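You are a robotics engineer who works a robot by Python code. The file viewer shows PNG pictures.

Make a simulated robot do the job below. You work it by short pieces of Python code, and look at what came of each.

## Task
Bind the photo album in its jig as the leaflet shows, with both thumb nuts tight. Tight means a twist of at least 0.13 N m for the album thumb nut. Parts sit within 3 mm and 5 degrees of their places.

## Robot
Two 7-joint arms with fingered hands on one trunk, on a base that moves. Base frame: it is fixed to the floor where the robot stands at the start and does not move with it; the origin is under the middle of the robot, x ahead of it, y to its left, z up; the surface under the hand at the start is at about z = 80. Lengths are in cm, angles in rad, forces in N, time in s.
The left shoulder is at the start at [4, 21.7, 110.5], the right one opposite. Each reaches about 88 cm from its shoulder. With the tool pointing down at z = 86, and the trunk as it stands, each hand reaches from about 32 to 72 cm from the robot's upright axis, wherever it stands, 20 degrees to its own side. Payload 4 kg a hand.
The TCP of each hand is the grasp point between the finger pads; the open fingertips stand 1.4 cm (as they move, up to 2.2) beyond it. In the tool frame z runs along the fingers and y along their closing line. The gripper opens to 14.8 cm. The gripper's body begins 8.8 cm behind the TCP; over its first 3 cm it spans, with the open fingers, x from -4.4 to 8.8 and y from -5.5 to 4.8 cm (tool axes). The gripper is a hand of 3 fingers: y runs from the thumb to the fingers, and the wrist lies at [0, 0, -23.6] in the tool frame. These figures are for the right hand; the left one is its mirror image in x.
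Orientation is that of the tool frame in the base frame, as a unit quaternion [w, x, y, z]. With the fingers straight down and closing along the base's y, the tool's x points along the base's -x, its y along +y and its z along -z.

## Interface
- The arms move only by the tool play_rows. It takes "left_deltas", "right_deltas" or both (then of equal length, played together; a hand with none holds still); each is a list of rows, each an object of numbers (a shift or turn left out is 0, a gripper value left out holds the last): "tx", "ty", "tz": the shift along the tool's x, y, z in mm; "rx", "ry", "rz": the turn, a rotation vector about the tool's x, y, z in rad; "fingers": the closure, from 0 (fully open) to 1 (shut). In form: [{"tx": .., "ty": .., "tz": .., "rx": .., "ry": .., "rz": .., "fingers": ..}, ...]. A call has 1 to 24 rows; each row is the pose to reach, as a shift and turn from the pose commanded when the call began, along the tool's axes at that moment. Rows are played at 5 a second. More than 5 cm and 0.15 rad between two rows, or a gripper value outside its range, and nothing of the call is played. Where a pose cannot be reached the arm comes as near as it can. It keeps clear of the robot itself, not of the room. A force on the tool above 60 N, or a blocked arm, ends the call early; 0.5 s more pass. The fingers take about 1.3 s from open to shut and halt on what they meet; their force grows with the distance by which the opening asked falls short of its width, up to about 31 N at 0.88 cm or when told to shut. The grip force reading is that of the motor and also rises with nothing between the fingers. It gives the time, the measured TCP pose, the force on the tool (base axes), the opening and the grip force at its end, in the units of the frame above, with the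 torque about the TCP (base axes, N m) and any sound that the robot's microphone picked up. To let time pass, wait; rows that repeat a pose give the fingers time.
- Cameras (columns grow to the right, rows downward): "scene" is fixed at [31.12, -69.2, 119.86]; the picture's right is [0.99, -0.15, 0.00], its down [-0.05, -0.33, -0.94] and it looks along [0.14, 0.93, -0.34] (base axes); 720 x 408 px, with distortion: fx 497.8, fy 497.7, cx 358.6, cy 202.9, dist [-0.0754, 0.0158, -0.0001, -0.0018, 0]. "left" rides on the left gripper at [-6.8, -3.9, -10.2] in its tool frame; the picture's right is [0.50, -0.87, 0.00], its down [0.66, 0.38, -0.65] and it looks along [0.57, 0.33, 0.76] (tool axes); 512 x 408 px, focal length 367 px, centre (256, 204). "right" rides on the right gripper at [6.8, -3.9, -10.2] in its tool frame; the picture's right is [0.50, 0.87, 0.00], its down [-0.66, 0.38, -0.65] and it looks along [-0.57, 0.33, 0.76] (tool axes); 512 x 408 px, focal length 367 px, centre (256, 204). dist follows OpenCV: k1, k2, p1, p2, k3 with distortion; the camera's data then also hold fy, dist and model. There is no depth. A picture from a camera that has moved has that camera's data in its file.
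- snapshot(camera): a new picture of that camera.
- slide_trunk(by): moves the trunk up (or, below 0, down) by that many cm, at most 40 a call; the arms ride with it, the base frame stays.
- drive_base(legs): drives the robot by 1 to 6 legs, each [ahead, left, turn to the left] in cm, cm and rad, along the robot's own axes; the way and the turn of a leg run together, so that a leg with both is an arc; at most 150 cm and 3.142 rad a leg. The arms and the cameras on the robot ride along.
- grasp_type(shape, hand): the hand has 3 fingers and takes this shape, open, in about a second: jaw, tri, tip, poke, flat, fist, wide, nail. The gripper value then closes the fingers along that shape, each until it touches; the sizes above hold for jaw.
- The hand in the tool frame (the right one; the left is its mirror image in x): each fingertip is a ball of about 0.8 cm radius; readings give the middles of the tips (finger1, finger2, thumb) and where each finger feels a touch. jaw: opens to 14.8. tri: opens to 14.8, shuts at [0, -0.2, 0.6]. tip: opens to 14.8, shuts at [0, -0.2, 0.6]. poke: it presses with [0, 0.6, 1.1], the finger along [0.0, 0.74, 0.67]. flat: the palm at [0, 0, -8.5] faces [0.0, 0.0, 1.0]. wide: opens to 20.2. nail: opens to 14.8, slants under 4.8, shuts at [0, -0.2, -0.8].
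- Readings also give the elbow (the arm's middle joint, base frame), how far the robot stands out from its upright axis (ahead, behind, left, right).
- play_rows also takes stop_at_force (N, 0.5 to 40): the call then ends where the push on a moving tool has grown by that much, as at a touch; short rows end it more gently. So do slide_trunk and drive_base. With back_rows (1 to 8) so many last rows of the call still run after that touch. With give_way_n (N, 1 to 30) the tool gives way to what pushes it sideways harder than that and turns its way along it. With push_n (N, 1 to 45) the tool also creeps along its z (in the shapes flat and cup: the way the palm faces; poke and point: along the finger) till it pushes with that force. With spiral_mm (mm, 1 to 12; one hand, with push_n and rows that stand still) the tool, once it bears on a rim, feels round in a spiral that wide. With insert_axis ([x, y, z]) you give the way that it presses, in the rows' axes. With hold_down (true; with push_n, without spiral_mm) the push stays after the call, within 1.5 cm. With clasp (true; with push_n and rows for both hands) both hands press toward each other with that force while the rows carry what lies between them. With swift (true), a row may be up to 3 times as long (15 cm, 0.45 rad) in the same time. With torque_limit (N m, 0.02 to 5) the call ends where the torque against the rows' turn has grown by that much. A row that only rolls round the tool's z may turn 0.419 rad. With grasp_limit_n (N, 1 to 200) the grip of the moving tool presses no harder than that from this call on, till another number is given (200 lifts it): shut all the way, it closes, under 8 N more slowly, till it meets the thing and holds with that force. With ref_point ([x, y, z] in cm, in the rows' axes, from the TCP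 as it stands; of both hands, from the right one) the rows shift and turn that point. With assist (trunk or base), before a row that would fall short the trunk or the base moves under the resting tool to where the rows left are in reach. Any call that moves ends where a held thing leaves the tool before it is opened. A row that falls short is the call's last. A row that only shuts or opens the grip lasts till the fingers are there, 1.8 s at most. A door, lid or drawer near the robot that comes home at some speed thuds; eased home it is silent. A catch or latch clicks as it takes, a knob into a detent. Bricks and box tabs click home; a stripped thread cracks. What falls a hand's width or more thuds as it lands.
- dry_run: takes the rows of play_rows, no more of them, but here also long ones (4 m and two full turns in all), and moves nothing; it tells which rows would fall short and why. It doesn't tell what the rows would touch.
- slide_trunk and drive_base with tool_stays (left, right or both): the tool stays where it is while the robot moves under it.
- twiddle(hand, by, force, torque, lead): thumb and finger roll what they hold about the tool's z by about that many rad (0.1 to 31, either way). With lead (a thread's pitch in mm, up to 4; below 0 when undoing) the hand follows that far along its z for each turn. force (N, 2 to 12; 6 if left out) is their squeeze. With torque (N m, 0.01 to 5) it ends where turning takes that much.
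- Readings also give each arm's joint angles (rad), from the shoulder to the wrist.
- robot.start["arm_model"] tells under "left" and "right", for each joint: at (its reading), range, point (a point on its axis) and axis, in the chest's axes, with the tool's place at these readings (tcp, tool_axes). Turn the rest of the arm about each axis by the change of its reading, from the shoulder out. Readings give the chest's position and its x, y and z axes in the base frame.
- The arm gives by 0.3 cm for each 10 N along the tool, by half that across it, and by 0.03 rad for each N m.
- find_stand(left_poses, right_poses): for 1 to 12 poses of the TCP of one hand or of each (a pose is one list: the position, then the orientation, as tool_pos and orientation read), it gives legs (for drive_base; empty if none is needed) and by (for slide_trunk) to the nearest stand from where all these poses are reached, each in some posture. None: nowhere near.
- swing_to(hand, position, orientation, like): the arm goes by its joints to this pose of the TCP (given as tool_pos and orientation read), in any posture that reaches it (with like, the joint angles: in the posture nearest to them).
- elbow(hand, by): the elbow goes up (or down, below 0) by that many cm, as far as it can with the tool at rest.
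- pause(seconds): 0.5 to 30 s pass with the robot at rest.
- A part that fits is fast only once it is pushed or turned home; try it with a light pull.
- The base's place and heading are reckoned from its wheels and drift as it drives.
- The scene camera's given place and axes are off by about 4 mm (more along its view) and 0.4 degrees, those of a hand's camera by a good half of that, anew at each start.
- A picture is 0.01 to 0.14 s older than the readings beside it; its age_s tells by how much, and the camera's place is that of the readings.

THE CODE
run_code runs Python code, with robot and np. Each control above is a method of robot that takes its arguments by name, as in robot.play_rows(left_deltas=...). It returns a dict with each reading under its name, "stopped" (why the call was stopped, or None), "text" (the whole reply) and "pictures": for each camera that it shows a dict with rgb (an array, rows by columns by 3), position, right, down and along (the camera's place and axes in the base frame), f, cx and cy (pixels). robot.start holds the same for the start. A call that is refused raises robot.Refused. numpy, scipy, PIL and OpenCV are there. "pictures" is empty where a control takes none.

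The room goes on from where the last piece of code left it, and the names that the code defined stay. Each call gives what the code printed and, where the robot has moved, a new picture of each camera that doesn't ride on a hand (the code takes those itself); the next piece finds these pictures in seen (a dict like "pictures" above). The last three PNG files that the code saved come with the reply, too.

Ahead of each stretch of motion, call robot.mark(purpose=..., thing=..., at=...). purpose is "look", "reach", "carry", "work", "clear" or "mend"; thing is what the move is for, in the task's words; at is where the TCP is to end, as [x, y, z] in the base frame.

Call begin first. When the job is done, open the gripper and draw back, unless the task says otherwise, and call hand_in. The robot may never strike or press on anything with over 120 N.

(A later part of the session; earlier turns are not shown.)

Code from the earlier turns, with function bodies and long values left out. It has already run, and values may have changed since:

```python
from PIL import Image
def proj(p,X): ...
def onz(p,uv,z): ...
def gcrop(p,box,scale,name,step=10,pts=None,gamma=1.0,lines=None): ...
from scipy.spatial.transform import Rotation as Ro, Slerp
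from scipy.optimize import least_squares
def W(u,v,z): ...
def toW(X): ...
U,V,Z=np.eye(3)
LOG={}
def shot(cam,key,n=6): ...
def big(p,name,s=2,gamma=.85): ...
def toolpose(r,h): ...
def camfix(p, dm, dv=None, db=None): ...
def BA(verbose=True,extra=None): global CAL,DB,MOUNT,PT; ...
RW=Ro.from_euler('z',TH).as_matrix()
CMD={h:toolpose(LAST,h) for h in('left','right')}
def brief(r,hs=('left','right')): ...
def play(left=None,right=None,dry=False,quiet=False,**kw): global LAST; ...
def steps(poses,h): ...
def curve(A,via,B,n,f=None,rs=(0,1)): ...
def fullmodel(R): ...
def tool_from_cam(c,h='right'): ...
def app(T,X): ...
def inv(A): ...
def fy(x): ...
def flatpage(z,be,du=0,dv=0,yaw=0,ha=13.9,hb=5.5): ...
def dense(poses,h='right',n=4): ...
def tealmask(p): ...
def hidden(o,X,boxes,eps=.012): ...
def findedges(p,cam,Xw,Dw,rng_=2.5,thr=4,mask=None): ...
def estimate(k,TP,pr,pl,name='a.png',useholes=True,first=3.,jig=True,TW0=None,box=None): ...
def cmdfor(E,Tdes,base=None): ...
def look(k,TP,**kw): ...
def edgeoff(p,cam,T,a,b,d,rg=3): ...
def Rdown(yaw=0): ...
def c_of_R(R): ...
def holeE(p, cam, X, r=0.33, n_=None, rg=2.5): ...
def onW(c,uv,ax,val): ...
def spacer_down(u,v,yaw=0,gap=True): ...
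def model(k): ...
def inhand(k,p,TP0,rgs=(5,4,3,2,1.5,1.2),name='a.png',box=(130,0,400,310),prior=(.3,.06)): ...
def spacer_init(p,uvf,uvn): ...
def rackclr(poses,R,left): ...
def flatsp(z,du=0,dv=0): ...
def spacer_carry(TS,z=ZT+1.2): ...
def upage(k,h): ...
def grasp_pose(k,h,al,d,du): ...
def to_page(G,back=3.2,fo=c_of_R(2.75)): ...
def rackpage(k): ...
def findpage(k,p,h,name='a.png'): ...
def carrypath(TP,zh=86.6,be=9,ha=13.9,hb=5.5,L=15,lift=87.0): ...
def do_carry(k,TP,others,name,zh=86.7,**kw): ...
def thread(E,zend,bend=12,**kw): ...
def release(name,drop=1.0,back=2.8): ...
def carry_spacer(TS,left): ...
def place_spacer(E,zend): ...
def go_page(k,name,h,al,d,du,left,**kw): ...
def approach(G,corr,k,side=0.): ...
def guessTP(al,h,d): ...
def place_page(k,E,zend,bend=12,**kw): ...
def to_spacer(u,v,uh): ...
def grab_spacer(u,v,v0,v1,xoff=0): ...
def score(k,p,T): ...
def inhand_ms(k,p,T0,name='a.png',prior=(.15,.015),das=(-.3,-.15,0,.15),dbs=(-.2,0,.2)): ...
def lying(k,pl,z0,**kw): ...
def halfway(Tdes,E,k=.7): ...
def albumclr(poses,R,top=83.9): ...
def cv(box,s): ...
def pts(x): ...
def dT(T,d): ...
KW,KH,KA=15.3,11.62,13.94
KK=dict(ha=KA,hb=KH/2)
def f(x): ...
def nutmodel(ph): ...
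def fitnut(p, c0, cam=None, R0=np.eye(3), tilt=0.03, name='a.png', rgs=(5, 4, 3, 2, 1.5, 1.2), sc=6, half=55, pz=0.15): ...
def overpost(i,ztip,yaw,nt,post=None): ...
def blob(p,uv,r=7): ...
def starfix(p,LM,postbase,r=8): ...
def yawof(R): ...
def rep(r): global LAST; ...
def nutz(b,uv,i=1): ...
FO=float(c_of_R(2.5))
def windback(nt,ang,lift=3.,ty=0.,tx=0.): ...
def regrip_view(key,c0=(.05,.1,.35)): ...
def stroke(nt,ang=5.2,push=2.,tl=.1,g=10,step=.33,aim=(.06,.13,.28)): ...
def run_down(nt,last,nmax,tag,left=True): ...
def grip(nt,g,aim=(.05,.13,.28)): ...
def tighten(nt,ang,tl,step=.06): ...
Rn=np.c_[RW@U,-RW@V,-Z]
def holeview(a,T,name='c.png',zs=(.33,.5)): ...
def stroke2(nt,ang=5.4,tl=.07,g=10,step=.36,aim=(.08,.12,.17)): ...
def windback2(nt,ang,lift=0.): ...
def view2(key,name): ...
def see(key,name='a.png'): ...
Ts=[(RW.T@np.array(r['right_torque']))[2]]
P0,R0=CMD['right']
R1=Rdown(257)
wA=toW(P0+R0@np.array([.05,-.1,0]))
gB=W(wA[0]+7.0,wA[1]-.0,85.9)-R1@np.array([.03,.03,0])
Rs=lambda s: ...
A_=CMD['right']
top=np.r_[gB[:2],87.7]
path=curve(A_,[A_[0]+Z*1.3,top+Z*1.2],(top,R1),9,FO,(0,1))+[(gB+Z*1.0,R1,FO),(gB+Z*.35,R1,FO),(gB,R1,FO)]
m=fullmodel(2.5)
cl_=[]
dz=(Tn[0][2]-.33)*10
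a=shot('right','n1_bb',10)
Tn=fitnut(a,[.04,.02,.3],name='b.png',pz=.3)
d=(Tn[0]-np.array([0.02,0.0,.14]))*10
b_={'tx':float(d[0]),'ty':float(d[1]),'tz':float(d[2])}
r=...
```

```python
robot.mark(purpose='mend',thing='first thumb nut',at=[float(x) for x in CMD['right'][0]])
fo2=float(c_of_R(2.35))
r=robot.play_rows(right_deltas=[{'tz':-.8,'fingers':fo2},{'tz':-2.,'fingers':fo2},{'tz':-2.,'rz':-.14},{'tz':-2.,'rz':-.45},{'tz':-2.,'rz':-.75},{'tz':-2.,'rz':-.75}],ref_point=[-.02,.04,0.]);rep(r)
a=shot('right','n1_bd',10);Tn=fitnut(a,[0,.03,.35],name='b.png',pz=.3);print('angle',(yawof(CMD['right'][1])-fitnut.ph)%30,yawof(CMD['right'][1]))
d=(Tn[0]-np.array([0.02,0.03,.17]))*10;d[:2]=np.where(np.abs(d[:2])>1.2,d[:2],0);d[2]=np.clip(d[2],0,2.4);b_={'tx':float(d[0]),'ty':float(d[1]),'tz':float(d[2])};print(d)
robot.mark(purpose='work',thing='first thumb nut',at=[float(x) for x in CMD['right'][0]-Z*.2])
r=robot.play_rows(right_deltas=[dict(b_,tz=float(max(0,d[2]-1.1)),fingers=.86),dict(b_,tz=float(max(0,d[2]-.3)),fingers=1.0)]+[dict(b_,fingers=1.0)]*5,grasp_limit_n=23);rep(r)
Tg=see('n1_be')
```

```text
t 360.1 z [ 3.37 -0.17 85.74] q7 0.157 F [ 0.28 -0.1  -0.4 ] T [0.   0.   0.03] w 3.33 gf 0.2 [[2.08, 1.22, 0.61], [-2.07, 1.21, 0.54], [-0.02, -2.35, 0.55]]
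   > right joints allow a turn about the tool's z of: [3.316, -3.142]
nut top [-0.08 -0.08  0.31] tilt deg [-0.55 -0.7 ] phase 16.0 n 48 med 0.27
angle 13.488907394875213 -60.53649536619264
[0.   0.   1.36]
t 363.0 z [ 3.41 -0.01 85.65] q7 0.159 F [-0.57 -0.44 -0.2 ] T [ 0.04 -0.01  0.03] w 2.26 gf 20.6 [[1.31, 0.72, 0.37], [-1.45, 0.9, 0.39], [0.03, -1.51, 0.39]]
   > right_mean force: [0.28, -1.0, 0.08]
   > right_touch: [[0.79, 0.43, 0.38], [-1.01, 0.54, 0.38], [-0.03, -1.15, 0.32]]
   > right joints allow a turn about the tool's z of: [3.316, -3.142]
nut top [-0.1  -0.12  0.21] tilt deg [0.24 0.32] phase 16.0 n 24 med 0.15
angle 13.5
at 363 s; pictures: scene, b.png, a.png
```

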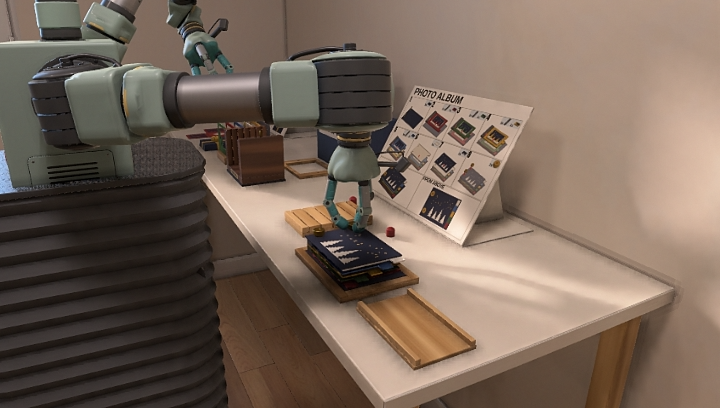

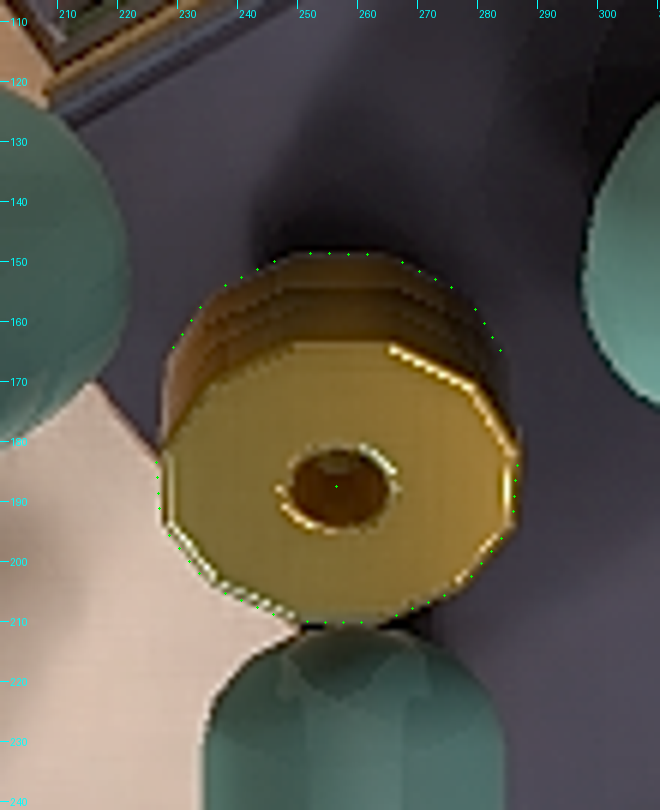

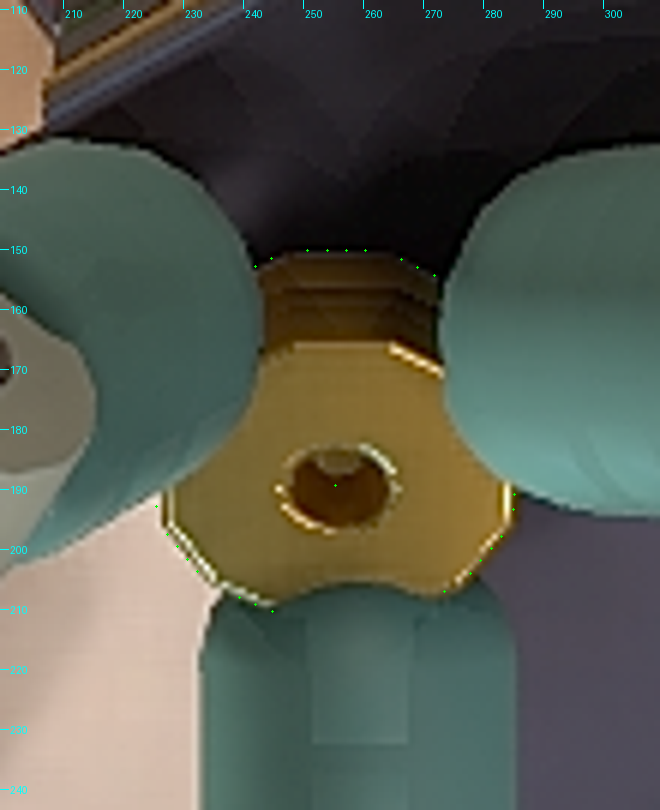

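```python
r=tighten((-.04,-.06),.8,.19,step=.1)
Tg=see('n1_bf')
```

```text
t 364.6 z [ 3.38  0.07 85.72] q7 0.586 F [-1.19  1.78  1.  ] T [-0.01 -0.03  0.25] w 2.25 gf 23.1 [[1.43, 0.53, 0.4], [-0.95, 1.08, 0.32], [0.03, -1.51, 0.39]]
   > right_touch: [[1.01, 0.33, 0.36], [-0.68, 0.82, 0.34], [-0.04, -1.27, 0.43]]
   > right joints allow a turn about the tool's z of: [2.967, -3.665]
   > stopped in row 6 (right hand): the torque grew by the amount asked; the commanded pose is now the measured one
turned deg 25.4
nut top [ 0.07 -0.09  0.16] tilt deg [-0.05  0.36] phase 21.3 n 13 med 0.14
angle 12.7
at 365 s; pictures: scene, a.png
```

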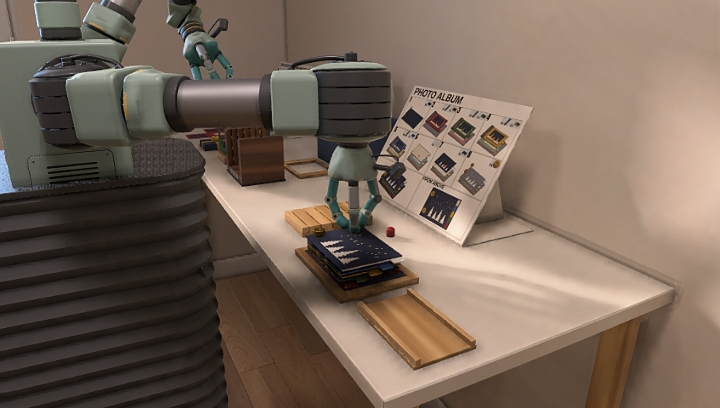

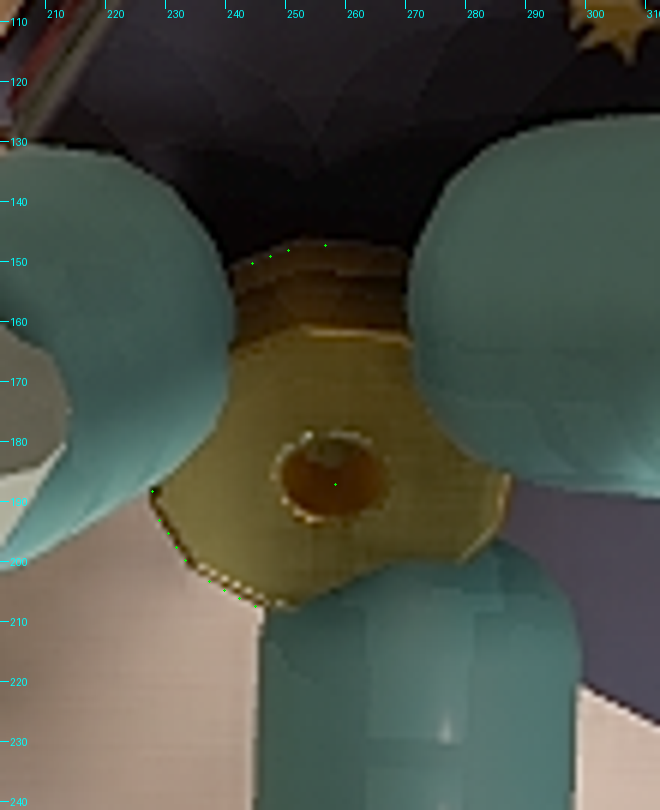

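```python
P0,R0=CMD['right'];w0=toW(P0)
end=(W(-1,-13,101),R0)
robot.mark(purpose='clear',thing='thumb nut',at=[float(x) for x in end[0]])
up=[(P0+Z*.1,R0,.86),(P0+Z*.25,R0,FO),(P0+Z*.9,R0,FO),(P0+Z*2.4,R0,FO)]
out=curve(up[-1],[W(w0[0],w0[1],95),W(0,-9,100.5)],end,9,None)
out=[(p[0],p[1],float(max(0,FO*(1-(i+1)/8)))) for i,p in enumerate(out)]
path=up+out;PL,RL=CMD['left'];lf=[(PL,RL,.87)]*4+[(PL,RL,float(max(0,.87*(1-(i+1)/8)))) for i in range(9)]
print(steps(path,'right'));r=play(left=lf,right=path,dry=True)
if 'every row' in r['text']:
    r=play(left=lf,right=path)
    a=shot('right','fin_r',12);big(a,'a.png');s=shot('scene','fin_s',16);gcrop(s,(280,205,430,310),8,'b.png',gamma=.7)
```

```text
(np.float64(2.47798924699916), 4.428701263652806e-17)
every row is in reach
left fingertips at the last pose, as now bent (base frame): [[17.8, 56.7, 107.6], [15.0, 56.3, 106.4], [16.0, 54.4, 108.7]]
right fingertips at the last pose, as now bent (base frame): [[43.7, 1.7, 100.5], [42.3, 3.6, 100.6], [45.1, 3.8, 100.5]]
t 368.6 stopped None
left W [-10.34  45.83 108.  ] err [-0.18 -0.23  0.22] [ 0.34 -0.1  -0.38] F [0.64 0.63 0.4 ] T [ 0.02 -0.03 -0.01] w 14.6 gf 0.1
   q [2.628, 0.0, 2.136, 2.169, 0.288, 1.932, 2.225] elbow [-19.57  42.57 141.8 ] tips [[-7.06, 4.02, 0.68], [7.17, 4.09, 0.54], [0.0, -8.19, 0.63]]
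right W [ -1.1  -13.14 100.99] err [-0.1  -0.14 -0.01] [-0.   -0.   -0.16] F [-0.53  1.24 -0.2 ] T [-0.03 -0.01 -0.02] w 14.76 gf 0.0
   q [2.039, 1.021, -1.733, 1.953, -1.977, 2.103, 0.14] elbow [-20.62 -32.99 120.29] tips [[7.1, 4.06, 0.65], [-7.14, 4.14, 0.61], [0.02, -8.16, 0.54]]
   > left joints allow a turn about the tool's z of: [5.76, -1.745]
   > right joints allow a turn about the tool's z of: [3.316, -3.142]
at 369 s; pictures: scene, a.png, b.png
```

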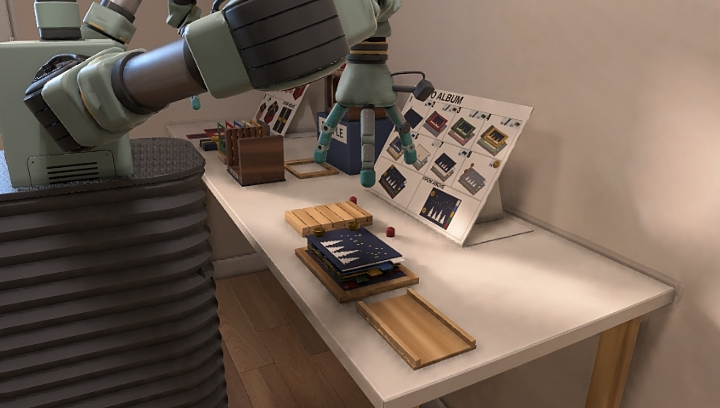

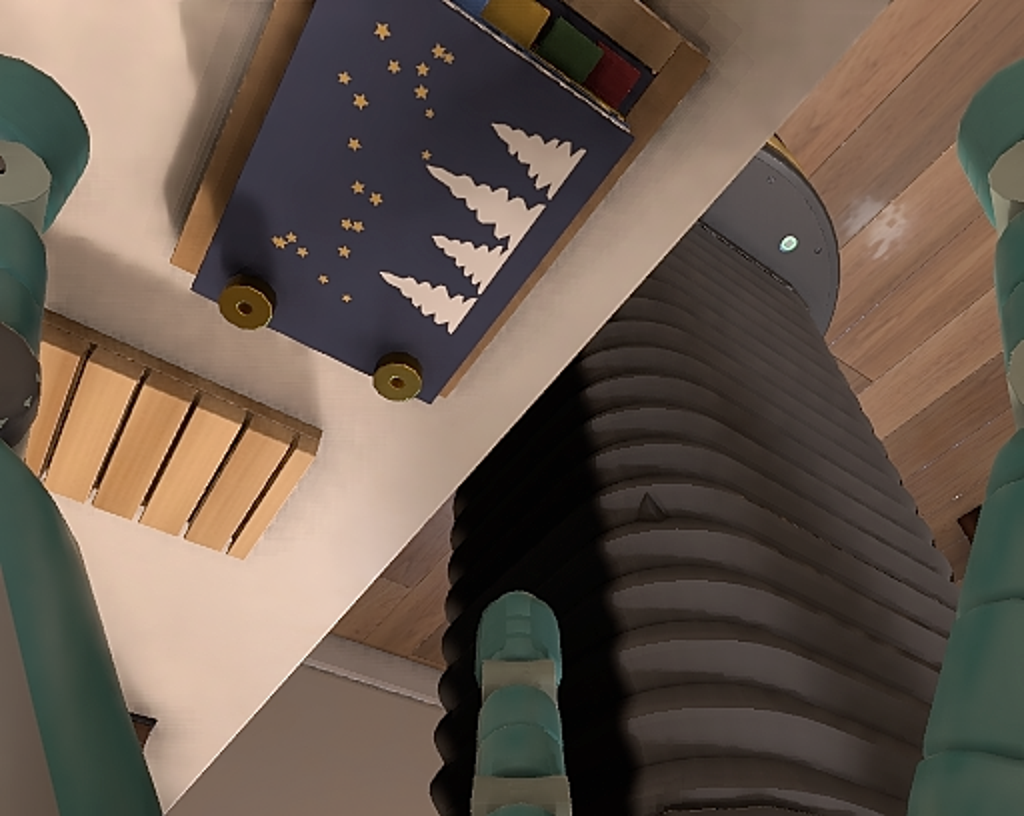

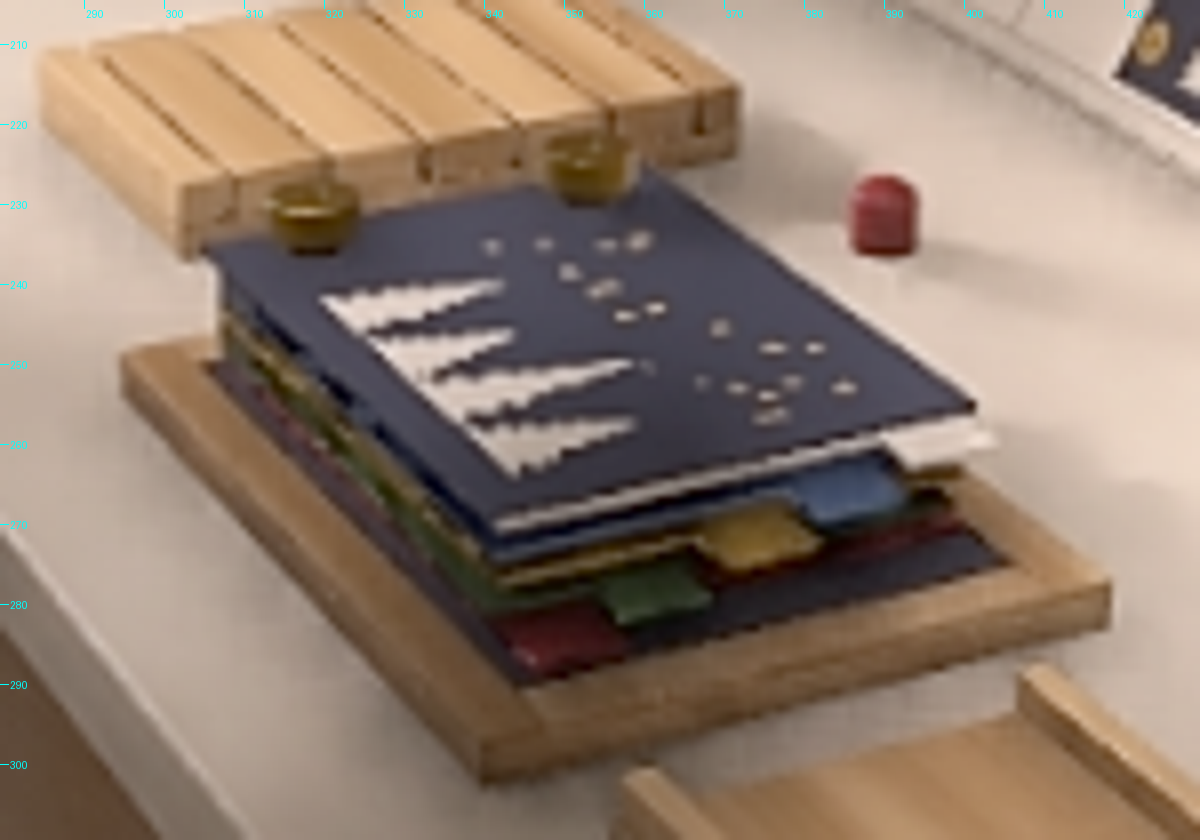

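```python
a=LOG['fin_r'];c=camfix(a,MOUNT['right'])
NB_=[fitnut(a,onz(c,uv,85.55),cam=c,R0=Rn,name='tmp.jpg',pz=.15,rgs=(3,2,1.5,1.2),tilt=.01,half=30)[0] for uv in((198.3,190.7),(122,153.7))]
print('nuts',toW(NB_[0]),toW(NB_[1]),np.linalg.norm(NB_[0]-NB_[1]))
M=model('k');x=np.zeros(5);st=lambda x:flatpage(83.98+x[0],x[1],x[2],x[3],x[4],**KK);mask=tealmask(a)
for rg in(5,4,3,2,1.5,1.2):
    T=st(x);vis=~hidden(app(inv(T),c['position']),M['X'],M['B'])&(M['X'][:,2]<0);X=M['X'][vis]
    ok,uv,n=findedges(a,c,app(T,X),M['D'][vis]@T[1].T,rg,mask=mask);X,uv,n=X[ok],uv[ok],n[ok]
    def f(x):
        d=((proj(c,app(st(x),X))-uv)*n).sum(1);f.d=d;return np.r_[d/np.sqrt(np.sqrt(1+(d/.5)**2)),x[0]/.1,x[1]/.5]
    x=least_squares(f,x).x
T=st(x);Hc=toW(app(T,[[*h,0] for h in M['H']]));print('cover dz,pitch,du,dv,yaw',x,np.median(np.abs(f.d)),'holes',Hc)
nA,nB=toW(NB_[0]),toW(NB_[1]);e=(nB-nA)[:2];e/=np.linalg.norm(e);mid=(nA+nB)[:2]/2;nom=mid+np.array([e[1],-e[0]])*(KA-KW/2)
print('cover centre off (mm)',(toW(app(T,[KW/2,KH/2,0]))[:2]-nom)*10,'yaw vs posts',np.degrees(np.arctan2(*(Hc[1]-Hc[0])[1::-1])-np.arctan2(e[1],e[0])))
gcrop(a,(70,0,370,215),4,'a.png',gamma=.7,lines=[proj(c,app(T,[[0,0,-.11],[KW,0,-.11],[KW,KH,-.11],[0,KH,-.11],[0,0,-.11]]))])
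s0=robot.start['pictures']['scene']['rgb'];s1=LOG['fin_s']['rgb']
Image.fromarray(np.concatenate([s0[40:400,160:700],s1[40:400,160:700]],1)).resize((1836,612),Image.BICUBIC).save('b.png')
```

```text
nut top [37.27 14.81 85.52] tilt deg [-0.01  0.03] phase 15.4 n 48 med 0.1
nut top [43.92 16.99 85.51] tilt deg [-0.01  0.06] phase 16.8 n 47 med 0.17
nuts [-3.43 -0.06 85.52] [ 3.57 -0.12 85.51] 6.996273089540843
cover dz,pitch,du,dv,yaw [-0.01 -0.57  0.15  0.17  0.03] 0.10683472435439657 holes [[-3.48  0.   83.97]
 [ 3.52 -0.01 83.97]]
cover centre off (mm) [-0.03  0.84] yaw vs posts 0.40324758964515955
at 369 s; pictures: a.png, b.png
```

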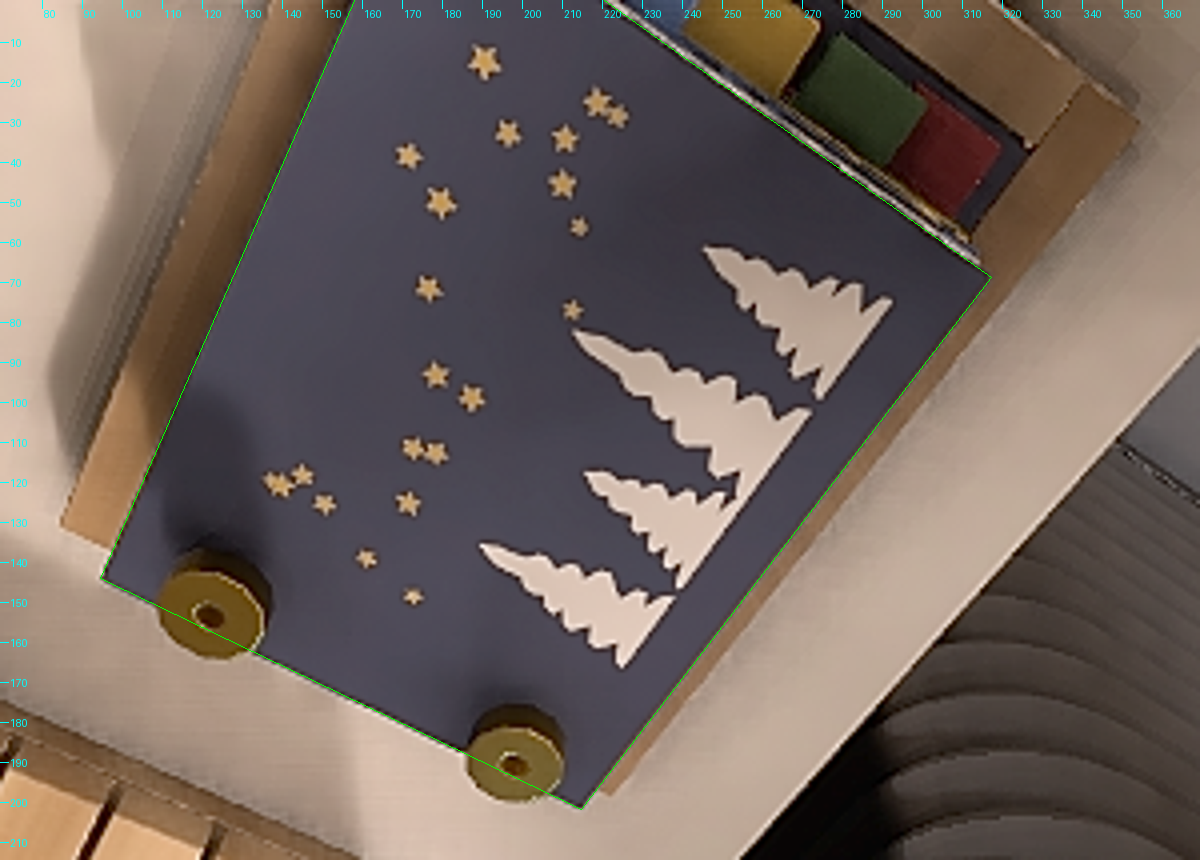

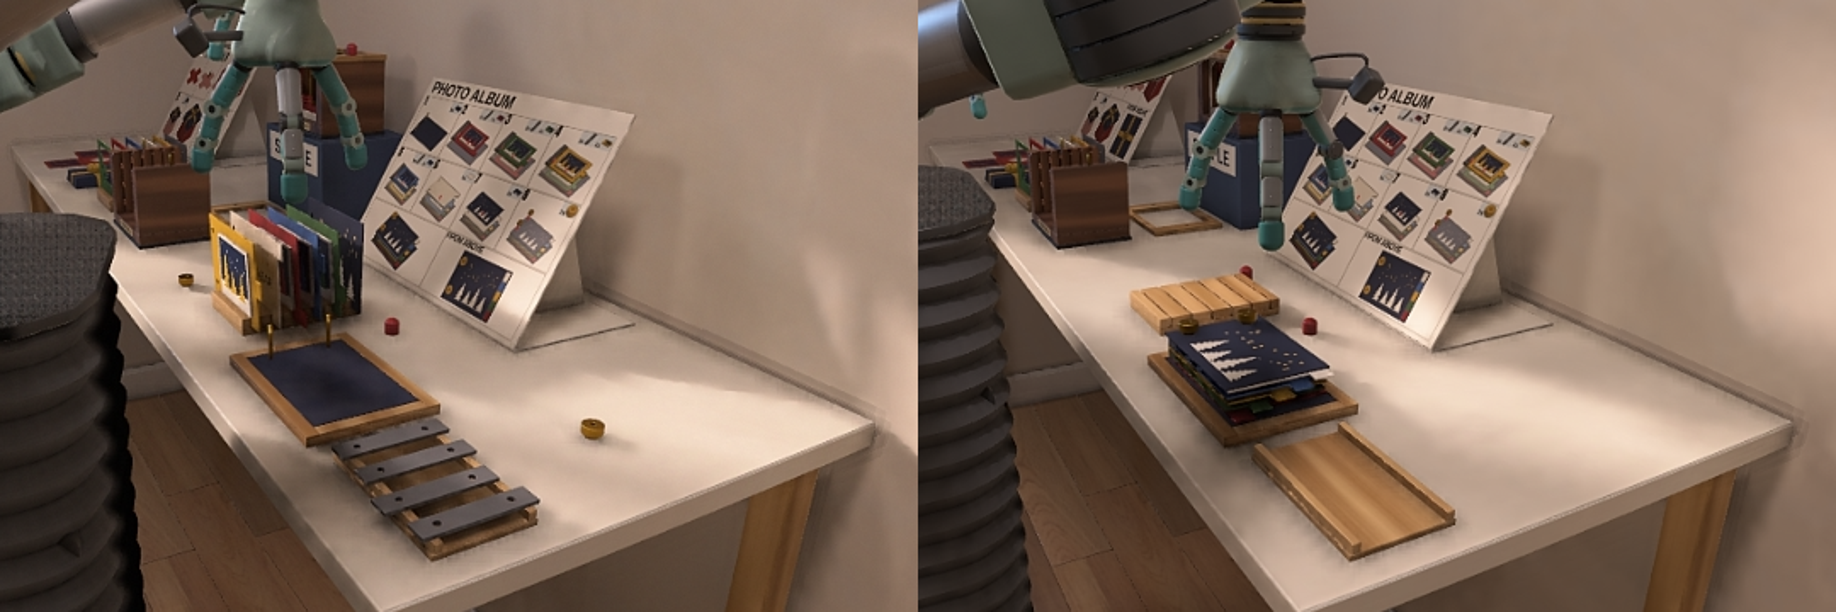

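Request:
hand_in()

```text
Handed in.
```

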